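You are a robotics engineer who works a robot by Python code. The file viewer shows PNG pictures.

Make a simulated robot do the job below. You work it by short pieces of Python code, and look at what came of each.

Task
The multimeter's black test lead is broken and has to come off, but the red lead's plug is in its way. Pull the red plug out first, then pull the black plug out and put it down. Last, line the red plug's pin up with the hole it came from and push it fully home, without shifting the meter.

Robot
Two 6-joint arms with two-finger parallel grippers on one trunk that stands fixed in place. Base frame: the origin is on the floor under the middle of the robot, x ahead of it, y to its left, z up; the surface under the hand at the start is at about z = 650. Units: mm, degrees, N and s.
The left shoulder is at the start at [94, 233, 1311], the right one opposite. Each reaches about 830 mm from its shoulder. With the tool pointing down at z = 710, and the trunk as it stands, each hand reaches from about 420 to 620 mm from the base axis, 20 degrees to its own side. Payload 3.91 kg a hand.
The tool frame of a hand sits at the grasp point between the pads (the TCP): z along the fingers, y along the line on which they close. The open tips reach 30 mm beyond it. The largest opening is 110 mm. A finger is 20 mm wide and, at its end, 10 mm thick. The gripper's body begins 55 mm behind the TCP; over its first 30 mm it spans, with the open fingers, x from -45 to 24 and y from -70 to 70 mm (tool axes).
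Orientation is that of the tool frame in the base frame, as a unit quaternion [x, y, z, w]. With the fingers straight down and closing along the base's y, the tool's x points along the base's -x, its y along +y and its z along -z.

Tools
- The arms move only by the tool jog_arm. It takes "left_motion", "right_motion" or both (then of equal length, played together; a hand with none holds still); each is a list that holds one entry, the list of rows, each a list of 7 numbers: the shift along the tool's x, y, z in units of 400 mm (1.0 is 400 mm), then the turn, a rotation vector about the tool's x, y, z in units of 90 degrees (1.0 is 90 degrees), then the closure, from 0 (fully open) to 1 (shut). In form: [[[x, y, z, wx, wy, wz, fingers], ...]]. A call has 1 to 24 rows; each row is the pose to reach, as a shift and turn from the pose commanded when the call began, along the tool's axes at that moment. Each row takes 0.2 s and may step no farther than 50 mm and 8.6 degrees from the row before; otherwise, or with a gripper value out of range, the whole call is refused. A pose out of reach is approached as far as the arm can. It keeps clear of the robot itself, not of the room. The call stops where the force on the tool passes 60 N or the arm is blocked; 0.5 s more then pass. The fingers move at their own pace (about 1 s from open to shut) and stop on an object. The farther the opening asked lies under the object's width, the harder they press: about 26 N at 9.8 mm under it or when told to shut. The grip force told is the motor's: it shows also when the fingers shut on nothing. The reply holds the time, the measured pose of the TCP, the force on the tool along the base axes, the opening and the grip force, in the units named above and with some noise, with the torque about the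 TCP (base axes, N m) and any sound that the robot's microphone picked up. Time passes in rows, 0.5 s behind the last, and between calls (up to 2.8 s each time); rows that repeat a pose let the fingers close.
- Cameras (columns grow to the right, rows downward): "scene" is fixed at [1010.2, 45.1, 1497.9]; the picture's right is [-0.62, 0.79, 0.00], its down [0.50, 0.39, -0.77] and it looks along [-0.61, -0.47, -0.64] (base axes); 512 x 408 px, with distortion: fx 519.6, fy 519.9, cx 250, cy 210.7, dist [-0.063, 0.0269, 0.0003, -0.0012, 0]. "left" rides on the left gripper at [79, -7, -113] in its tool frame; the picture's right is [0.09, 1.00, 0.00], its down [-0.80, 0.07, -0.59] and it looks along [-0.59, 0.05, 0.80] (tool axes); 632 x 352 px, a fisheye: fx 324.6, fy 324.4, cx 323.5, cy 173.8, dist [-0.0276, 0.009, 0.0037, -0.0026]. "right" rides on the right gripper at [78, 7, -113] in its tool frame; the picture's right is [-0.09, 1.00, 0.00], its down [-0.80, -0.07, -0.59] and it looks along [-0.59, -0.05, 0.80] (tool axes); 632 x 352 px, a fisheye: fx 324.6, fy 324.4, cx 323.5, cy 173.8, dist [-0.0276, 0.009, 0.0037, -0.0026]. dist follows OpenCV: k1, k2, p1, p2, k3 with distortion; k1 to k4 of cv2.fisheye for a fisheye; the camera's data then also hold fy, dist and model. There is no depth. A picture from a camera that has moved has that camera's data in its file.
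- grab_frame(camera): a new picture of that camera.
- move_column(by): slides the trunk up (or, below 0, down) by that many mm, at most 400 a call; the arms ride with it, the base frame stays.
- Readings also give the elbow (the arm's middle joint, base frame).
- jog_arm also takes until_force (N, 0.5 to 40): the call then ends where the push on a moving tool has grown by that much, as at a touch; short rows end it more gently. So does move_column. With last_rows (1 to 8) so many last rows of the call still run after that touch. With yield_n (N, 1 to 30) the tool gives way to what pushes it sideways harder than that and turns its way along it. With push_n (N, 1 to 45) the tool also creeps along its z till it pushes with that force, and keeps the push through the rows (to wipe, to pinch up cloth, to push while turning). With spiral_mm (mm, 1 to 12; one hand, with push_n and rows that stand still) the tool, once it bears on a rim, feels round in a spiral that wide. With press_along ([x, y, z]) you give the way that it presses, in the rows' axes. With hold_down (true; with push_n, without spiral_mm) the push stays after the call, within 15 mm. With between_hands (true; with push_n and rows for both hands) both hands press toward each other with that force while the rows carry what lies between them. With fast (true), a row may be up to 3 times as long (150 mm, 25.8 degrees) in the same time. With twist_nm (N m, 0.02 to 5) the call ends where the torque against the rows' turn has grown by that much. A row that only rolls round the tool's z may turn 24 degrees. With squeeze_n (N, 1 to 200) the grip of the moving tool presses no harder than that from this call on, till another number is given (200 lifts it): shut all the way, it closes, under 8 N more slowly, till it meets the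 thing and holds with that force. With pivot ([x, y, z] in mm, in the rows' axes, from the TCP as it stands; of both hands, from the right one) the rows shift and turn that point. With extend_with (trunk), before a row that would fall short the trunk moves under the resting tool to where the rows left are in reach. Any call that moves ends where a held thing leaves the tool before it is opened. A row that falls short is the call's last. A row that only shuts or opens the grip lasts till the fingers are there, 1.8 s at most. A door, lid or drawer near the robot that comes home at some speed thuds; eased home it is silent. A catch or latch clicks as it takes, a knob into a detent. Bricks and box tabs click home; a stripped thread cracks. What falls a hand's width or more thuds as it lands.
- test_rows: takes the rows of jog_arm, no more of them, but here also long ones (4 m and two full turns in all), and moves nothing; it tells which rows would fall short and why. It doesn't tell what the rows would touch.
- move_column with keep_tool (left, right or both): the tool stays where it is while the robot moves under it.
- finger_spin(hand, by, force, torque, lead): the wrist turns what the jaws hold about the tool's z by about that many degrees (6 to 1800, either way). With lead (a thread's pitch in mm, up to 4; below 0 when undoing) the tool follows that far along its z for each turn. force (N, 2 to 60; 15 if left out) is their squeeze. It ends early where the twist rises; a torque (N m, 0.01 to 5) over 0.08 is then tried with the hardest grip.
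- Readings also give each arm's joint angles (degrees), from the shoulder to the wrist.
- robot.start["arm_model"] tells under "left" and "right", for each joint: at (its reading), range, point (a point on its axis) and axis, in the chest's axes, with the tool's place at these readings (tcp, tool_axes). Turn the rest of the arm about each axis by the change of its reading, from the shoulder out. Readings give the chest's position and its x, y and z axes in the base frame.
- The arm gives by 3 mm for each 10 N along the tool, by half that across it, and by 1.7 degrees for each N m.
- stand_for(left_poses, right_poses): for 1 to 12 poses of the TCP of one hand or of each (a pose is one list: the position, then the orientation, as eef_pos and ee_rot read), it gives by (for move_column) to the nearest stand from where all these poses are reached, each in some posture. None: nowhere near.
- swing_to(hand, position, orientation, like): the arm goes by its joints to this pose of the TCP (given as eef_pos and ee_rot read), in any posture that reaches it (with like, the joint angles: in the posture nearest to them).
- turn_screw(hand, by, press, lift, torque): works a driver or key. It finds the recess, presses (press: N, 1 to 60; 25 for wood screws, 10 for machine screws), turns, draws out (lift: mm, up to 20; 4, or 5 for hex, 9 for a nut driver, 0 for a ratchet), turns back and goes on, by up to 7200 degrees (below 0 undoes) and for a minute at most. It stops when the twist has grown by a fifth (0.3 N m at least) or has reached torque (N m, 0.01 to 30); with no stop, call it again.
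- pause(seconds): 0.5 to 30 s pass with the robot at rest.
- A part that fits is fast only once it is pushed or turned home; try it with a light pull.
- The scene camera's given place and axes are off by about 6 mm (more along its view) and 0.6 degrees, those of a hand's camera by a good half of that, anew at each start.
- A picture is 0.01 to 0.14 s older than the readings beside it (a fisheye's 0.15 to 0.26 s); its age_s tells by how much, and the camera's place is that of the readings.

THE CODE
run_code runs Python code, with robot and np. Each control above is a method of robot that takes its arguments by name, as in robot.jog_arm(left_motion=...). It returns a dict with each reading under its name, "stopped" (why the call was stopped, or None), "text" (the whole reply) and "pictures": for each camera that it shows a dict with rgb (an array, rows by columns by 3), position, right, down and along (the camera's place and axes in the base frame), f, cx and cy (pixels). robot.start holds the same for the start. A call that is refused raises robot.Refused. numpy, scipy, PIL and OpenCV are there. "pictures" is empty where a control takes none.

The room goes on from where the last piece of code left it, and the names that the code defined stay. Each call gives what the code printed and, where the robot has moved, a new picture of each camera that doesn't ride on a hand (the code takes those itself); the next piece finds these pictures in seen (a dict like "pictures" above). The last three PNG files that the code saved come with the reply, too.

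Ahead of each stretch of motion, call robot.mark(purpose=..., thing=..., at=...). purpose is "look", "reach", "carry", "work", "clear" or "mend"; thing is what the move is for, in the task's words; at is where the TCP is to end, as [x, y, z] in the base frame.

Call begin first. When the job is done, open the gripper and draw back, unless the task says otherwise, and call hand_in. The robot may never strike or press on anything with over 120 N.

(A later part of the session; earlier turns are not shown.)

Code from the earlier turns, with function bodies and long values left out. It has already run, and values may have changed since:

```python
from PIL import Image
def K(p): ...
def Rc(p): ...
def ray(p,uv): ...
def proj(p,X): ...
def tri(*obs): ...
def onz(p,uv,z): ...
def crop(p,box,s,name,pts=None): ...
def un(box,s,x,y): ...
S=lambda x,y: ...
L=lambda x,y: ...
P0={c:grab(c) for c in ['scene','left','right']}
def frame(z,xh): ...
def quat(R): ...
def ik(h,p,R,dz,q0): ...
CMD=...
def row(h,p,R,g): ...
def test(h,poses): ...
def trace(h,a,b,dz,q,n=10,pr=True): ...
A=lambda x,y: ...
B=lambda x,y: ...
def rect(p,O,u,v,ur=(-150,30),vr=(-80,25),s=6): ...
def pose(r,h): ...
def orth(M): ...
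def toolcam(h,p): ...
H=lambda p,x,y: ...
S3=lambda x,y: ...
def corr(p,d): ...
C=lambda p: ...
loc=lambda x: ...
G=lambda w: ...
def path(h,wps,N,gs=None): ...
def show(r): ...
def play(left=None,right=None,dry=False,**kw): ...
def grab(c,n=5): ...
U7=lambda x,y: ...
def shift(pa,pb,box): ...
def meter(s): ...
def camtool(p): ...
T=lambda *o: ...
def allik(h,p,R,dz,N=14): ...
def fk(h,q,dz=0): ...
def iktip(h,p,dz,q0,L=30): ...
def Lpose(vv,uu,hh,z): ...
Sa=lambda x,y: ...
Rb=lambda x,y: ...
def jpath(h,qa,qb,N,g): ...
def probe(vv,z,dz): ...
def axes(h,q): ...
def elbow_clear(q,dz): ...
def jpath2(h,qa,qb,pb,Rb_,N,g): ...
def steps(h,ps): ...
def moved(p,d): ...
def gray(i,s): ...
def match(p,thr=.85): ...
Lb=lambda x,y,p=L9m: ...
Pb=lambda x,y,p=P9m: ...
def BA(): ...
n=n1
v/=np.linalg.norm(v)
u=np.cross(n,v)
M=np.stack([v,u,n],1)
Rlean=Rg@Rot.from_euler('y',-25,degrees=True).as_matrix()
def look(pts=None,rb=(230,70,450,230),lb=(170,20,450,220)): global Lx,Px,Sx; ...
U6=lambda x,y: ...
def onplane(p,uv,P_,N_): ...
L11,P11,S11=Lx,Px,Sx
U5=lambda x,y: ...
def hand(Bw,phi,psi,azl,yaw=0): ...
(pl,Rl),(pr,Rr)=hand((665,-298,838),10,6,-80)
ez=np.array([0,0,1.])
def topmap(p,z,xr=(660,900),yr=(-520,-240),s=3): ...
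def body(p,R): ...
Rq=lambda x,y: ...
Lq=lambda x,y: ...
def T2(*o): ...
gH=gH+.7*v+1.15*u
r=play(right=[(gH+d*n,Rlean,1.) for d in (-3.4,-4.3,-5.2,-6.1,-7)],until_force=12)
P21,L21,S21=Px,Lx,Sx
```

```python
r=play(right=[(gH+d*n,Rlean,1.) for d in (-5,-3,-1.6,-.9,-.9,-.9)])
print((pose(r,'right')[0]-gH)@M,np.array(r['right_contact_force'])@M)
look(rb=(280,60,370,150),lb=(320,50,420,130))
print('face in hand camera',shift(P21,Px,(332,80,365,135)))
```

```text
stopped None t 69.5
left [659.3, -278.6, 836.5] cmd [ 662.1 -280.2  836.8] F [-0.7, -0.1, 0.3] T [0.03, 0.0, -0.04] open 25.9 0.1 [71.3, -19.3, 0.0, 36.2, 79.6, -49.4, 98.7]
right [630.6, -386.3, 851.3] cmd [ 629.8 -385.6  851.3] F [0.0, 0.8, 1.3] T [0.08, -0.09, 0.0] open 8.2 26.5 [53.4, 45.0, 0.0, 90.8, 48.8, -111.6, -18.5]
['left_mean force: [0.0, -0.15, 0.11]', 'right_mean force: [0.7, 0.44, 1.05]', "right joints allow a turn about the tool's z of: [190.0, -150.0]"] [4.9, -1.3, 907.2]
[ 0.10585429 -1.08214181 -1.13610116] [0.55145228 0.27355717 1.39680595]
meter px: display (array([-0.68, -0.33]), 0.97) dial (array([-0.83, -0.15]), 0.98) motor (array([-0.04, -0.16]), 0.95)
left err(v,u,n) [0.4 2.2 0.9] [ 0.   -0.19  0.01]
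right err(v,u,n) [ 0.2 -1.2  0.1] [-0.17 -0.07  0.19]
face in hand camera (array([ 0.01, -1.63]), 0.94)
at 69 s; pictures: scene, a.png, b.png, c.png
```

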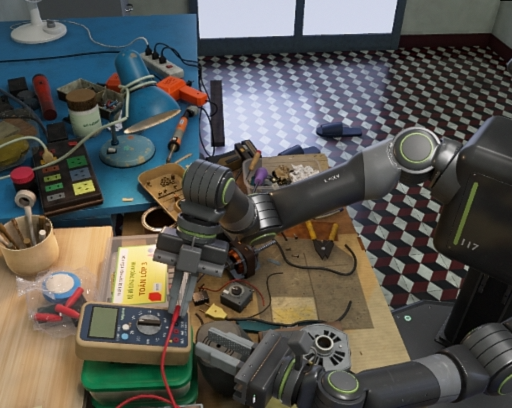

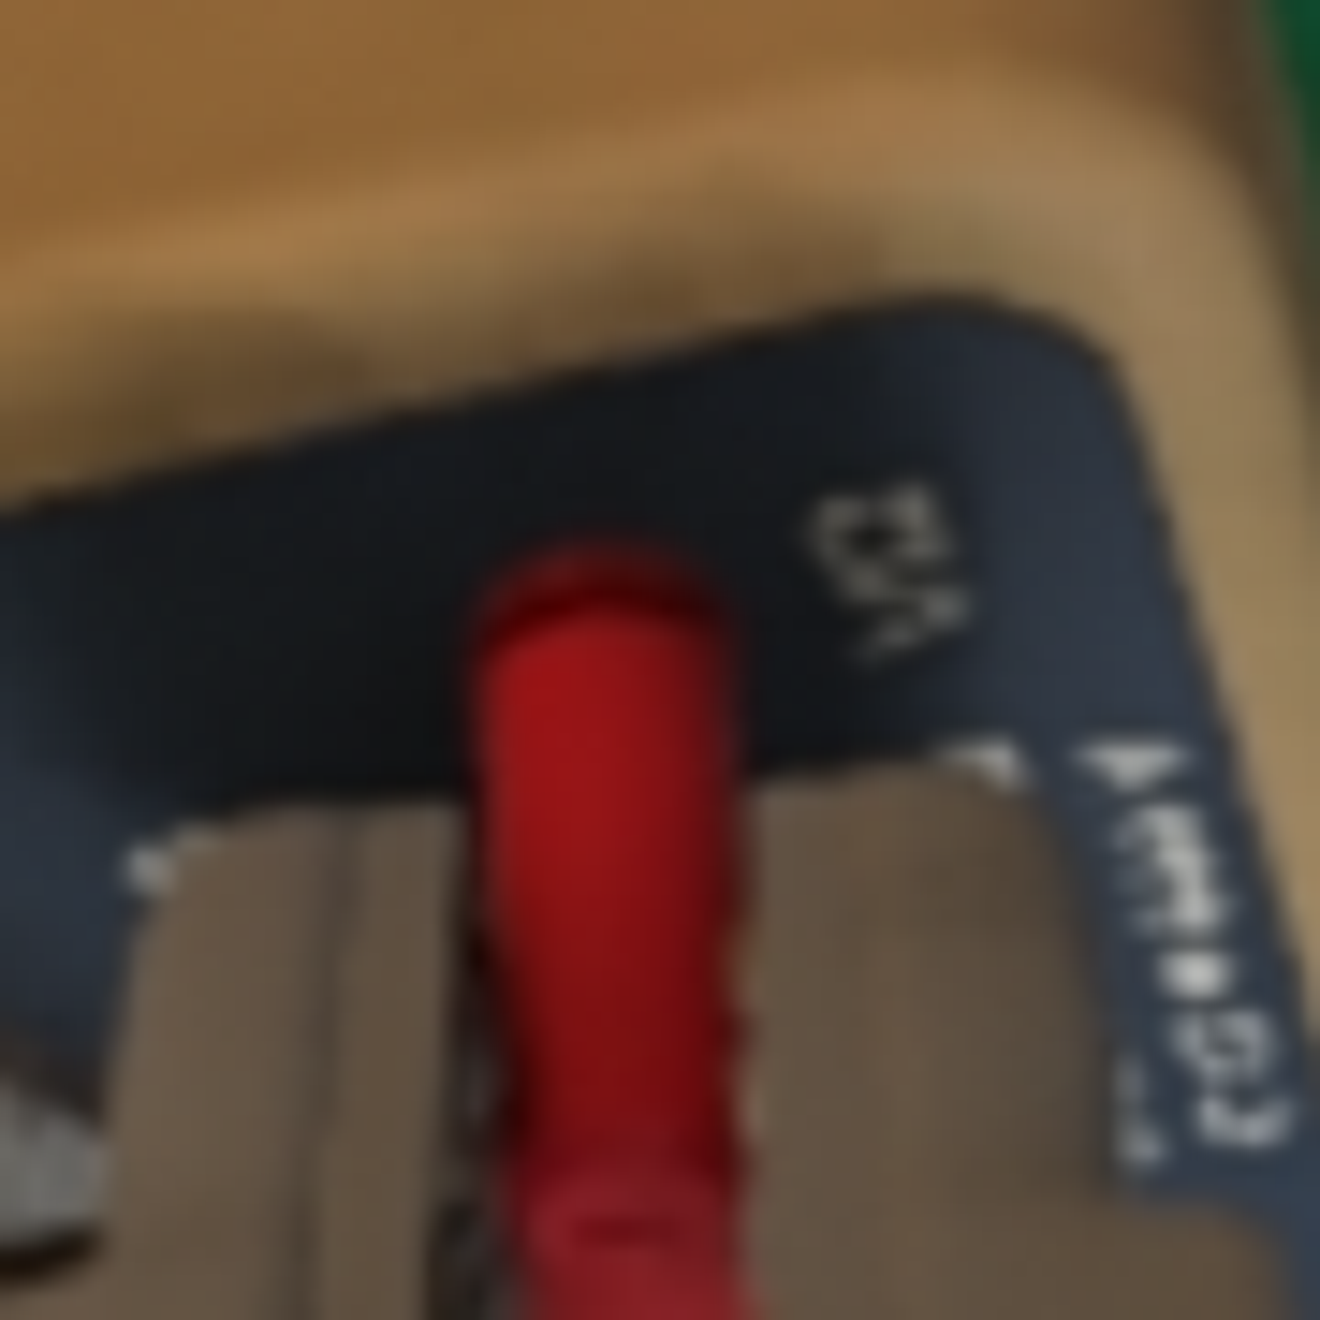

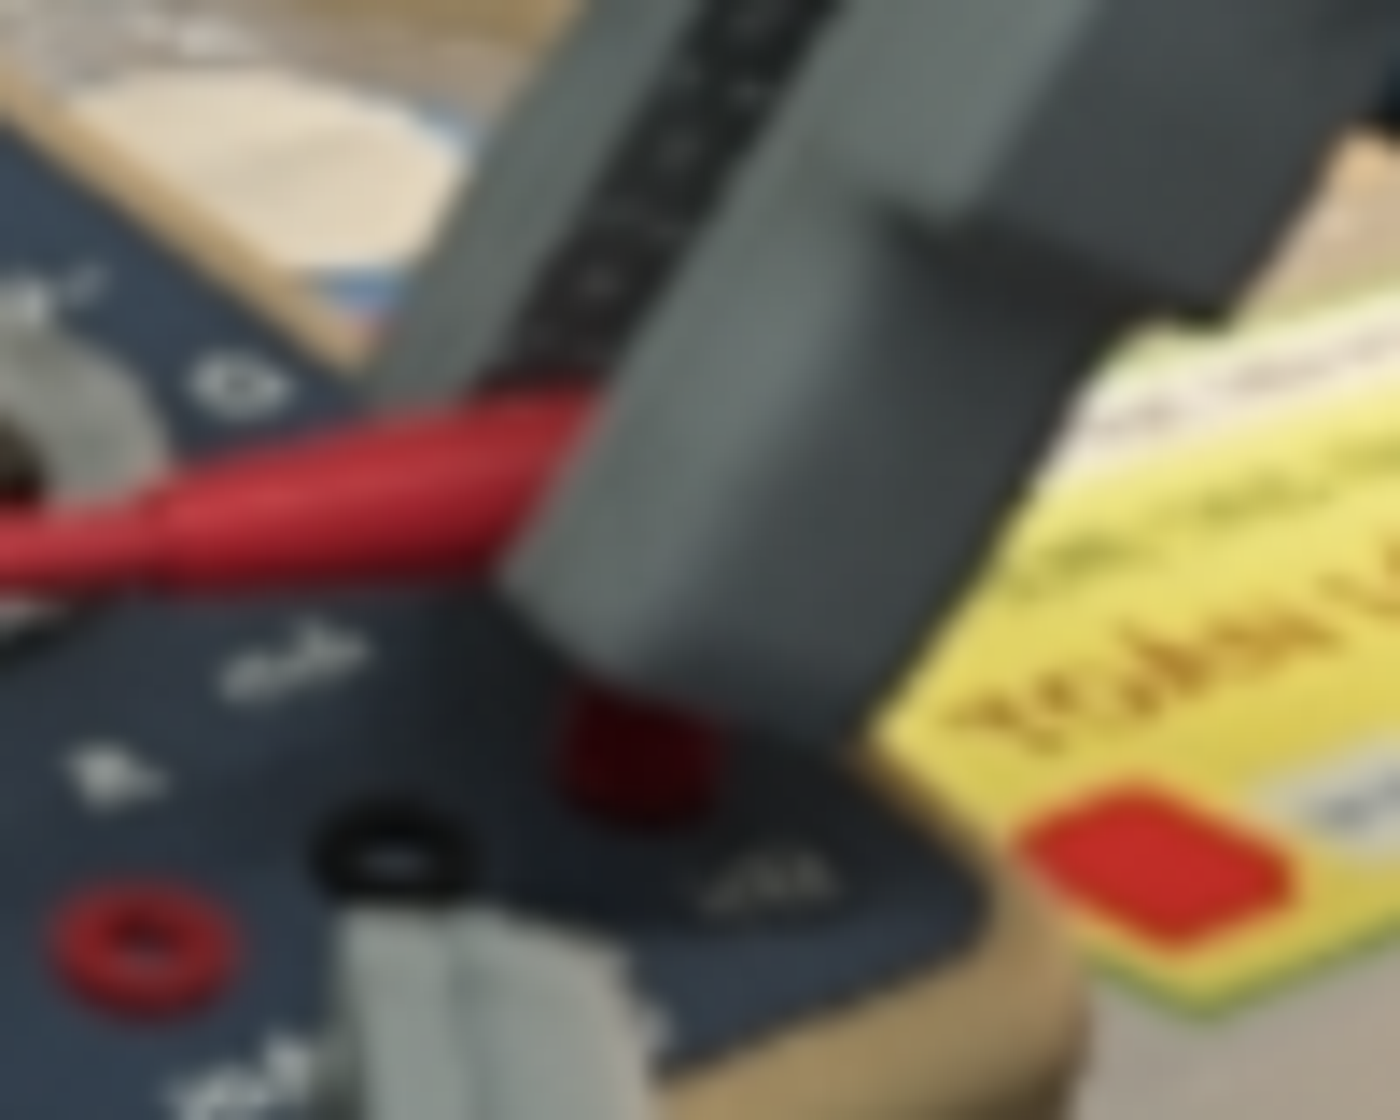

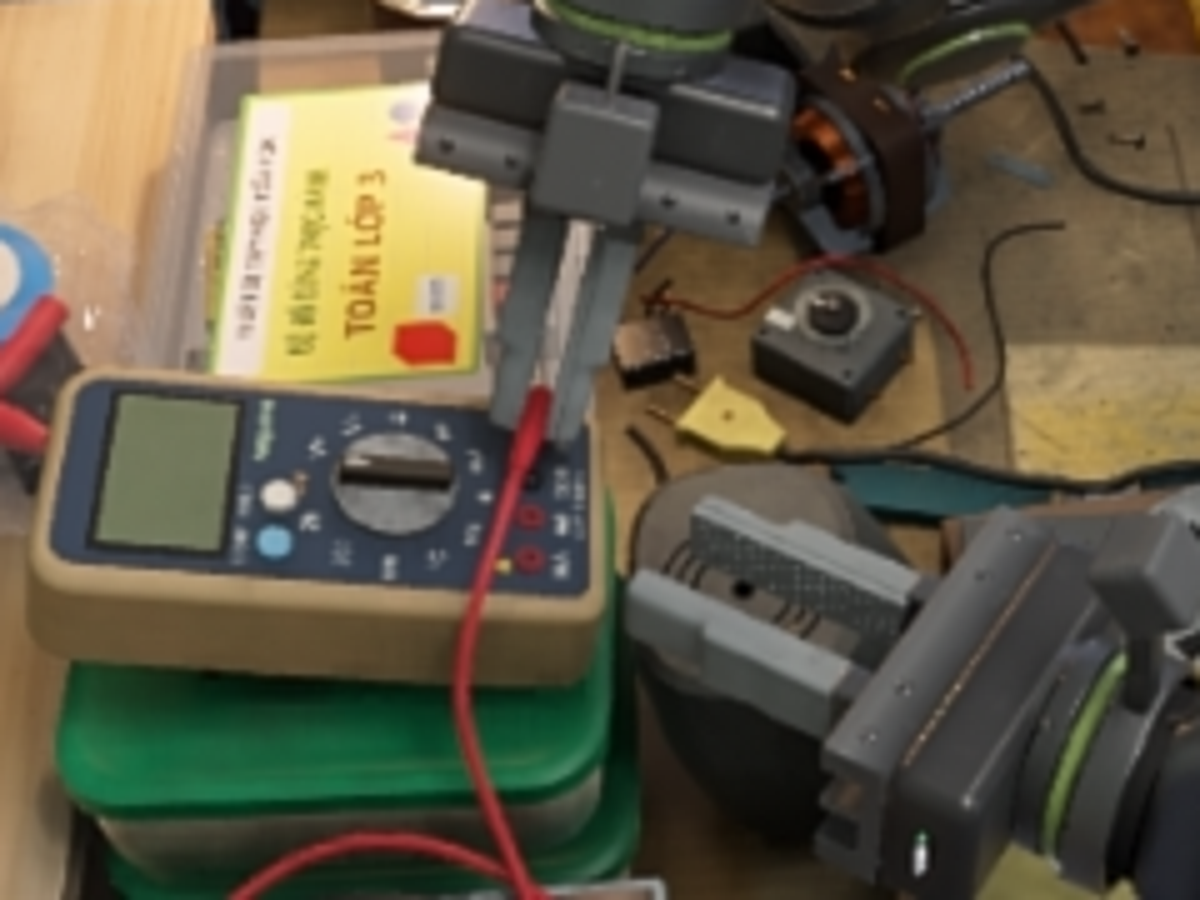

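```python
P22=Px
r=play(right=[(gH+d*n,Rlean,1.) for d in (.4,1.7,1.7,1.7)])
look(rb=(280,60,370,150),lb=(320,50,420,130))
print('face in hand camera',shift(P22,Px,(332,80,365,135)))
```

```text
stopped None t 70.3
left [659.4, -279.1, 836.3] cmd [ 662.1 -280.2  836.8] F [-0.9, -0.6, -0.9] T [0.01, 0.01, 0.03] open 25.9 0.0 [71.2, -19.3, 0.0, 36.4, 79.5, -49.5, 98.8]
right [631.0, -385.6, 852.6] cmd [ 629.4 -385.2  853.8] F [0.1, 0.1, -2.9] T [0.09, 0.18, 0.0] open 8.2 25.9 [54.0, 44.7, 0.0, 90.4, 48.6, -112.4, -18.5]
['left_mean force: [0.12, 0.1, -0.68]', 'right_mean force: [-0.15, -0.37, -3.1]', "right joints allow a turn about the tool's z of: [190.0, -150.0]"] [5.2, -1.7, 907.2]
meter px: display (array([-0.56, -0.29]), 0.97) dial (array([-0.66, -0.29]), 0.97) motor (array([-0.02, -0.15]), 0.94)
left err(v,u,n) [0.2 2.  0.7] [-0.02 -0.2  -0.  ]
right err(v,u,n) [ 1.7 -1.1 -0.3] [-0.32  0.27  0.28]
face in hand camera (array([ 0.08, -0.02]), 1.0)
at 70 s; pictures: scene, a.png, b.png, c.png
```

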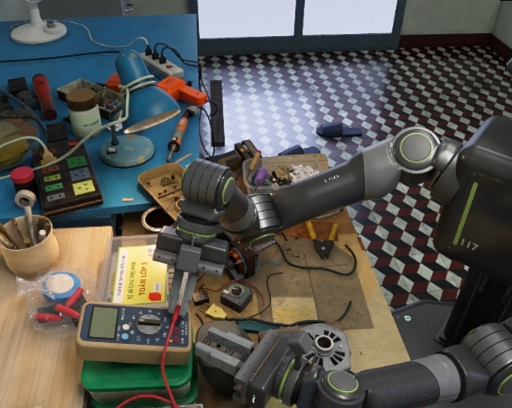

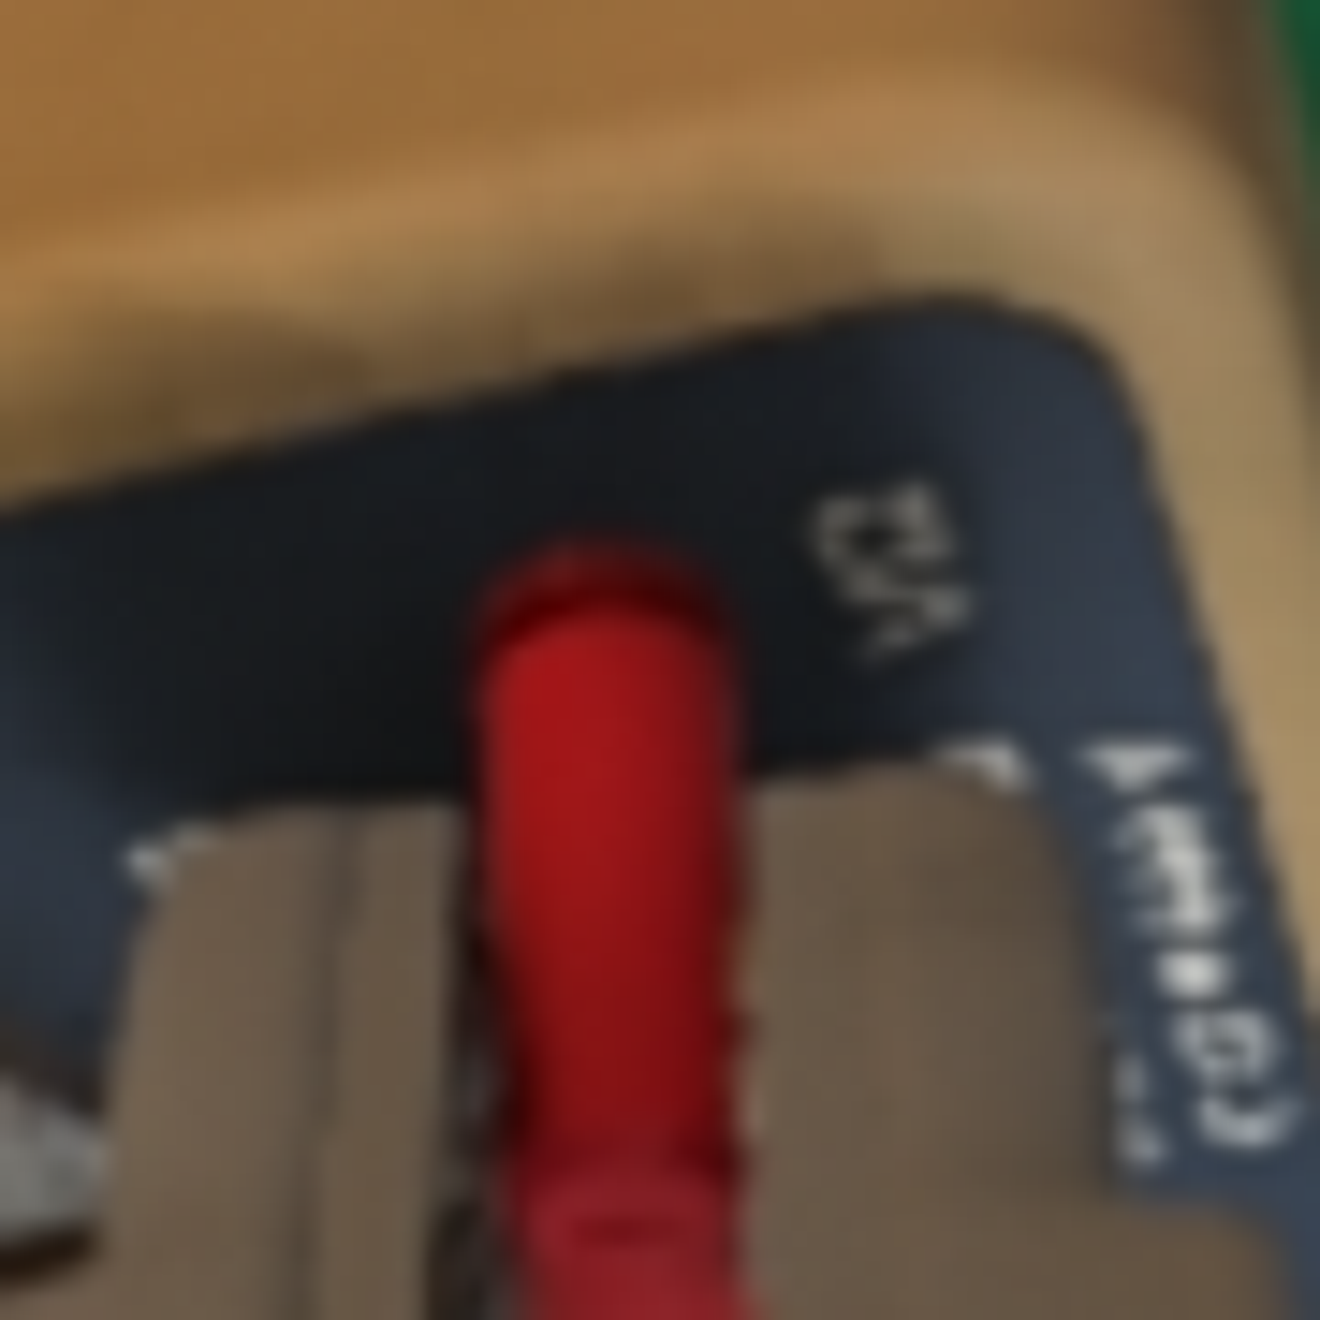

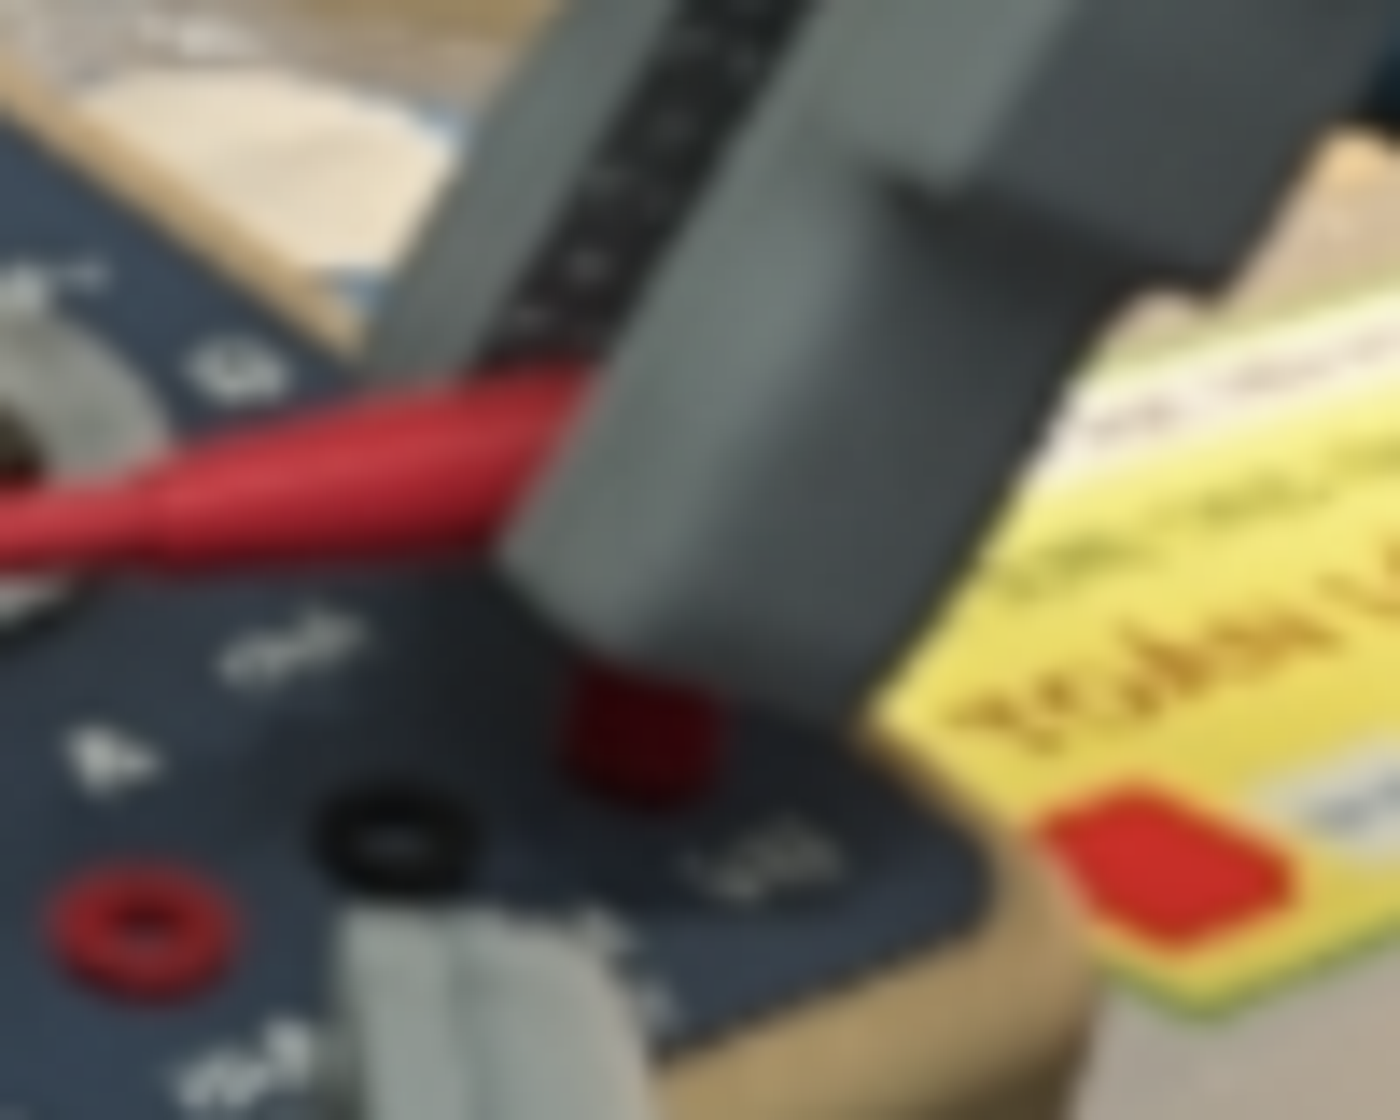

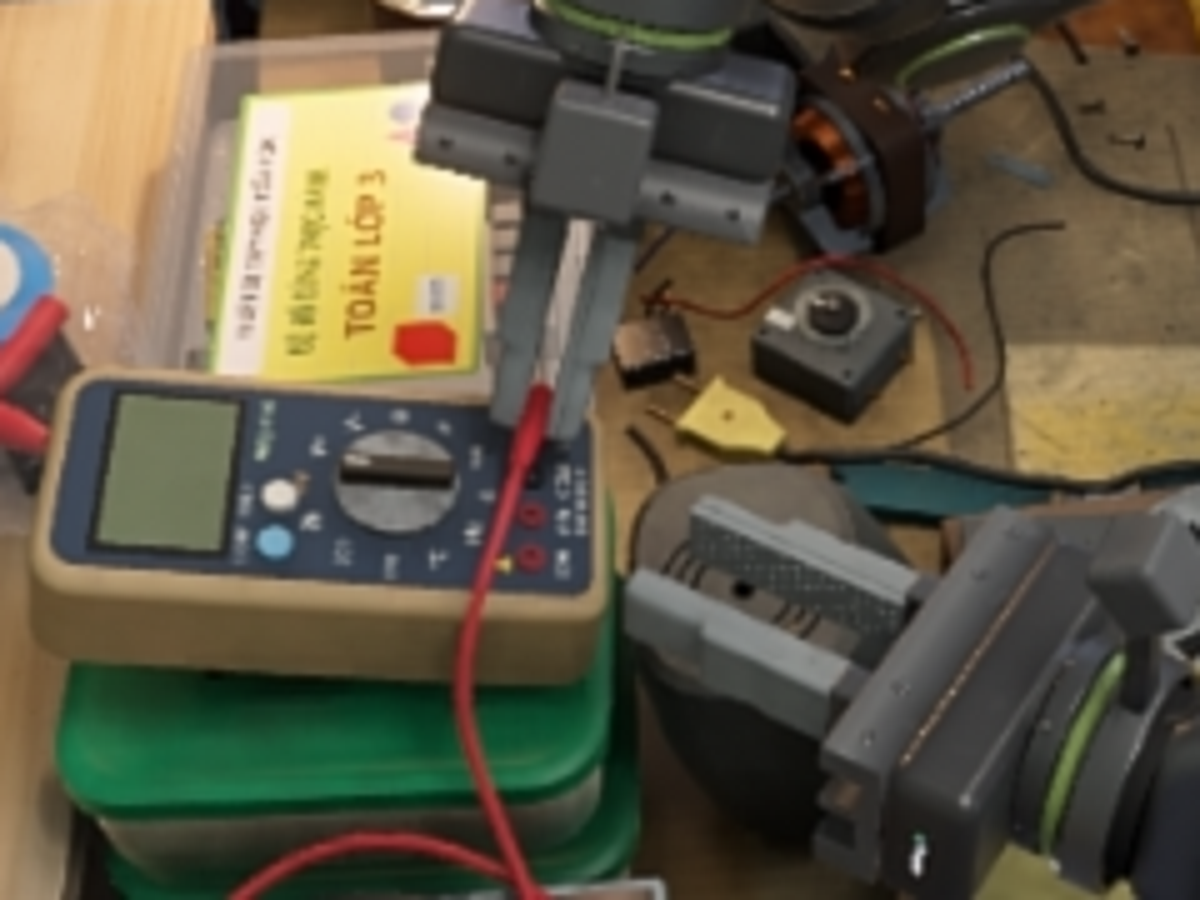

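```python
robot.mark(purpose='clear',thing='red plug',at=[float(x) for x in gH+22*n+150*ez])
p1=gH-.8*n
rp=[(gH+.4*n,Rlean,1.),(p1,Rlean,1.)]+[(p1,Rlean,G(24))]*3+[(p1+d*n,Rlean,G(w)) for d,w in ((4,24),(10,24),(16,40),(20,80),(22,80))]
lp=path('left',[(CMD['left'][0]+[-4,55,10],Rl)],10);lp=[(p,R_,G(26) if i<5 else G(80)) for i,(p,R_,_) in enumerate(lp)]
txt=play(left=lp,right=rp,dry=True);print(txt)
if 'every row' in txt:
    r=play(left=lp,right=rp);look(rb=(200,40,460,240));Pf,Lf=Px,Lx
    if r['stopped'] is None:
        r=robot.move_column(by=150);show(r)
        Sf=grab('scene');Pg=grab('right');meter(Sf)
        crop(Lf,(200,20,460,200),5,'a.png');crop(Pg,(130,0,530,240),3.3,'b.png')
        Image.fromarray(np.hstack([P0['scene']['rgb'],Sf['rgb']])).resize((1740,694),Image.BICUBIC).save('c.png')
```

```text
every row is in reach
stopped None t 73.4
left [656.3, -224.0, 847.1] cmd [ 658.1 -225.2  846.8] F [-0.3, 0.6, -0.3] T [-0.02, -0.02, 0.0] open 79.9 0.0 [63.1, -16.3, 0.0, 53.4, 72.3, -56.8, 109.2]
right [626.6, -382.3, 873.0] cmd [ 626.4 -382.   872.9] F [1.2, 0.0, 0.1] T [0.01, 0.0, 0.01] open 79.9 0.1 [56.3, 45.2, 0.0, 90.6, 49.5, -114.5, -17.7]
["left joints allow a turn about the tool's z of: [280.0, -60.0]", "right joints allow a turn about the tool's z of: [190.0, -150.0]"] [4.8, -1.2, 907.2]
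meter px: display (array([-0.23, -0.5 ]), 0.97) dial (array([-0.33, -0.47]), 0.96) motor (array([-0.05, -0.16]), 0.95)
left err(v,u,n) [0.6 3.3 1.1] [ 0.14 -0.06  0.2 ]
right err(v,u,n) [-0.2 -0.1  0.8] [-0.1   0.15  0.05]
stopped None t 75.7
left [657.2, -224.1, 995.8] cmd [ 658.1 -225.2  846.8] F [0.6, -0.1, 0.1] T [-0.01, 0.02, 0.03] open 79.9 0.0 [63.0, -16.3, 0.0, 53.4, 72.3, -56.8, 109.2]
right [627.8, -383.3, 1022.0] cmd [ 626.4 -382.   872.9] F [1.1, 0.5, 1.0] T [0.01, 0.0, 0.01] open 79.9 0.1 [56.1, 45.3, 0.0, 90.7, 49.6, -114.4, -17.7]
[] [5.3, -2.3, 1058.7]
meter px shift: display (array([-0.19, -0.53]), 0.97) jacks (array([-0.33, -0.41]), 0.96) dial (array([-0.29, -0.49]), 0.97)
at 76 s; pictures: scene, a.png, b.png, c.png
```

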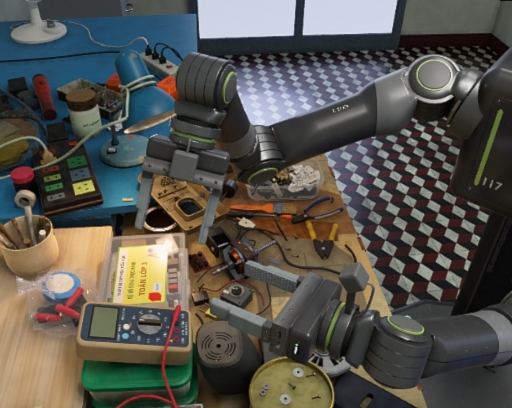

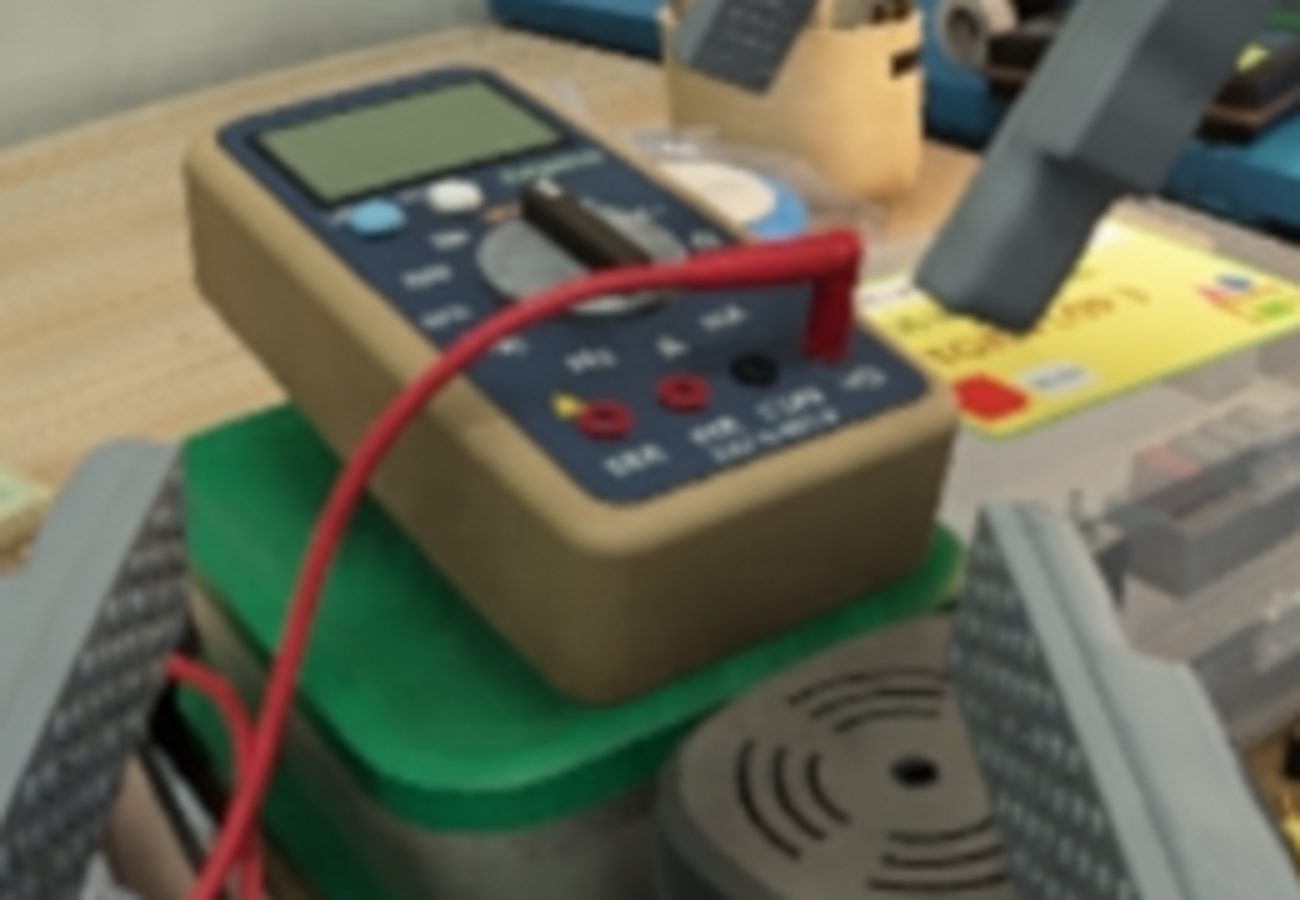

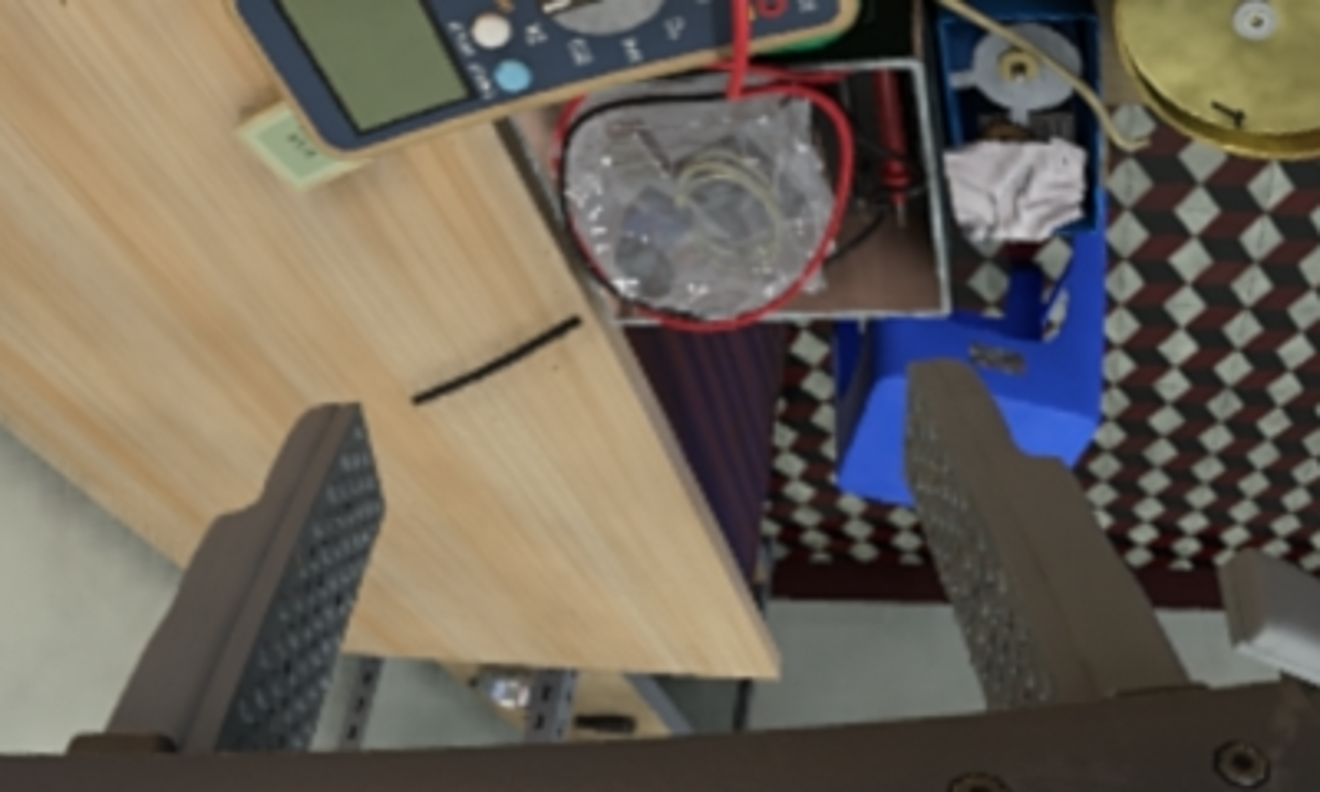

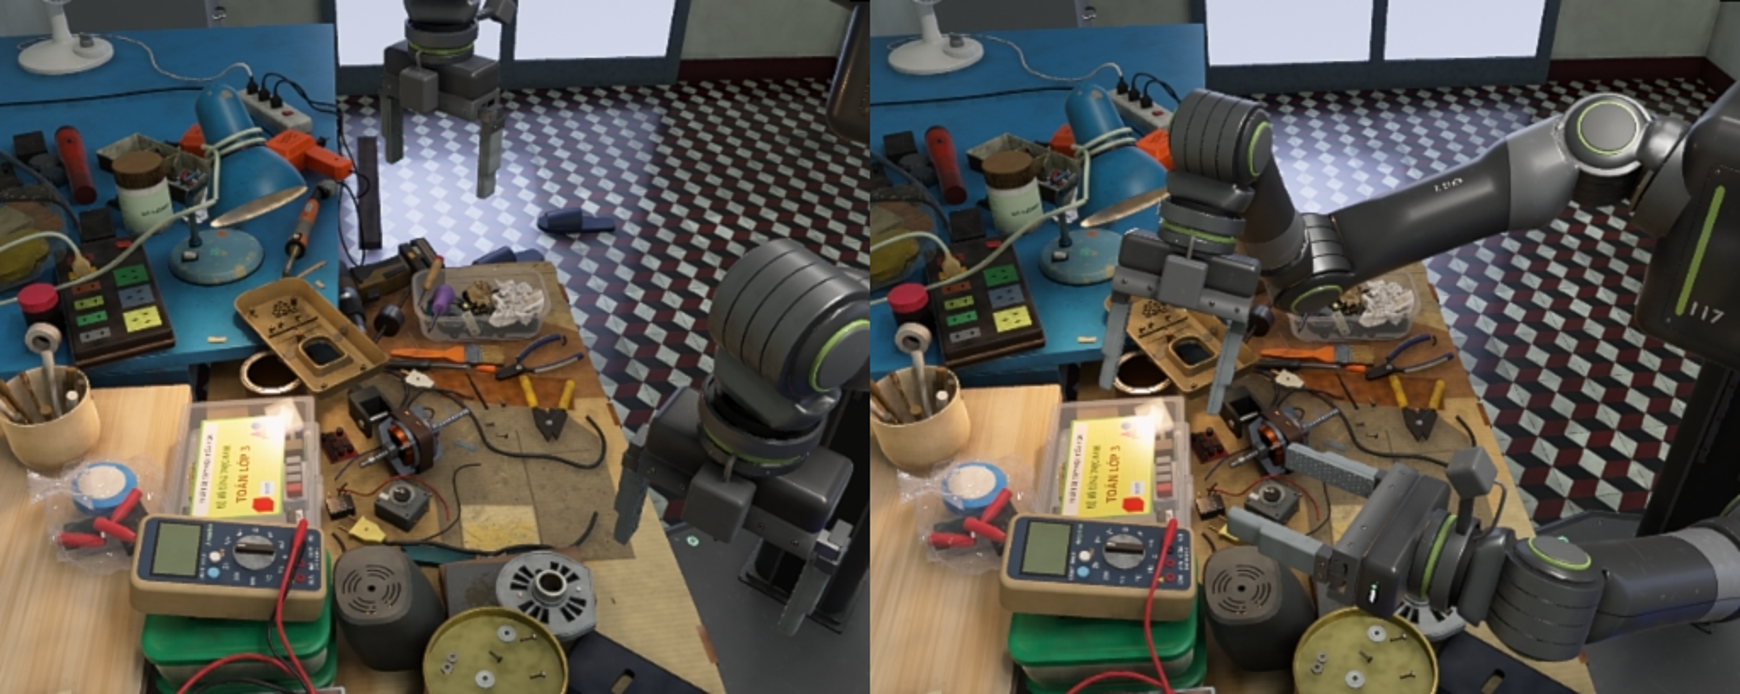

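```python
q=dict(Pg);q['rgb']=(255*(Pg['rgb']/255.)**.55).astype(np.uint8)
crop(q,(335,5,435,95),11,'a.png')
```

```text
at 76 s; pictures: a.png
```

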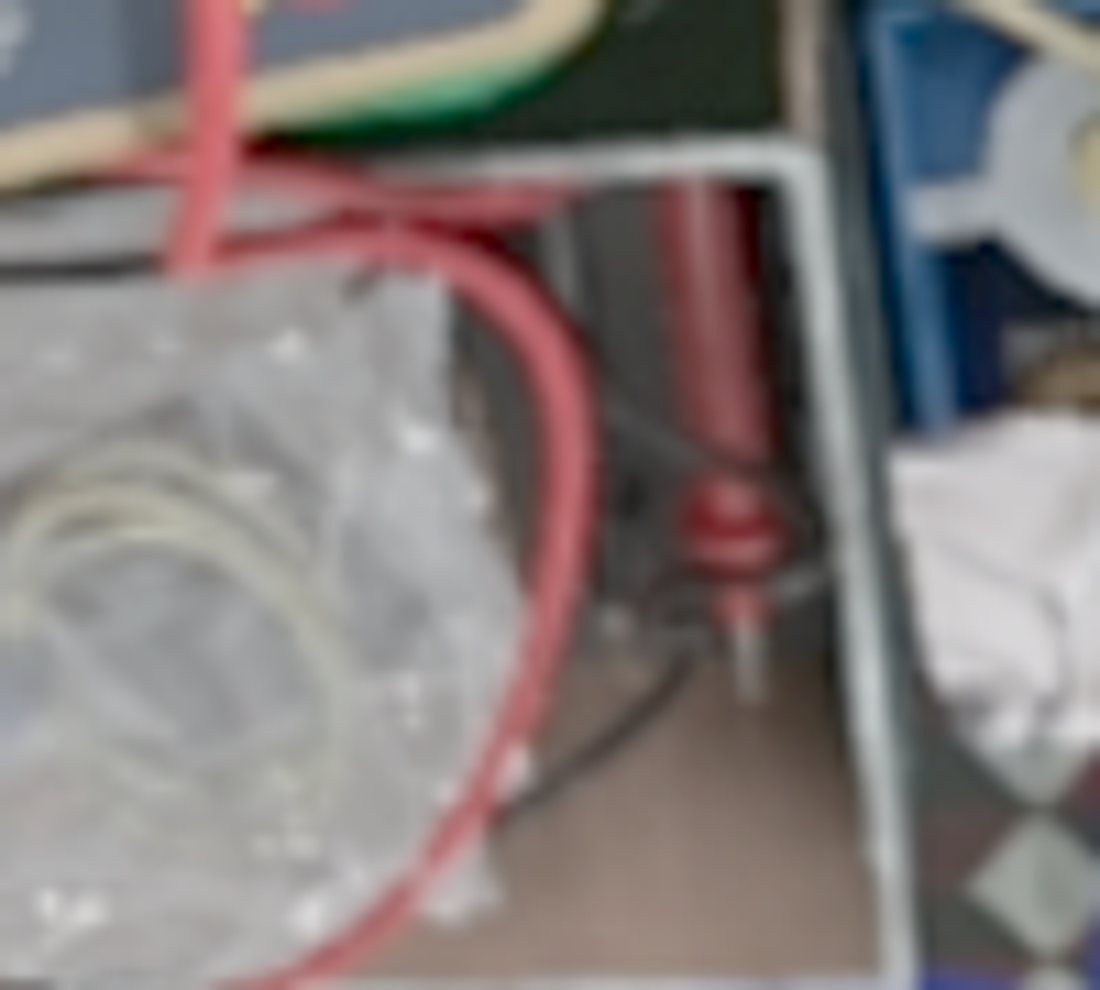

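Request:
hand_in()

```text
Handed in.
```

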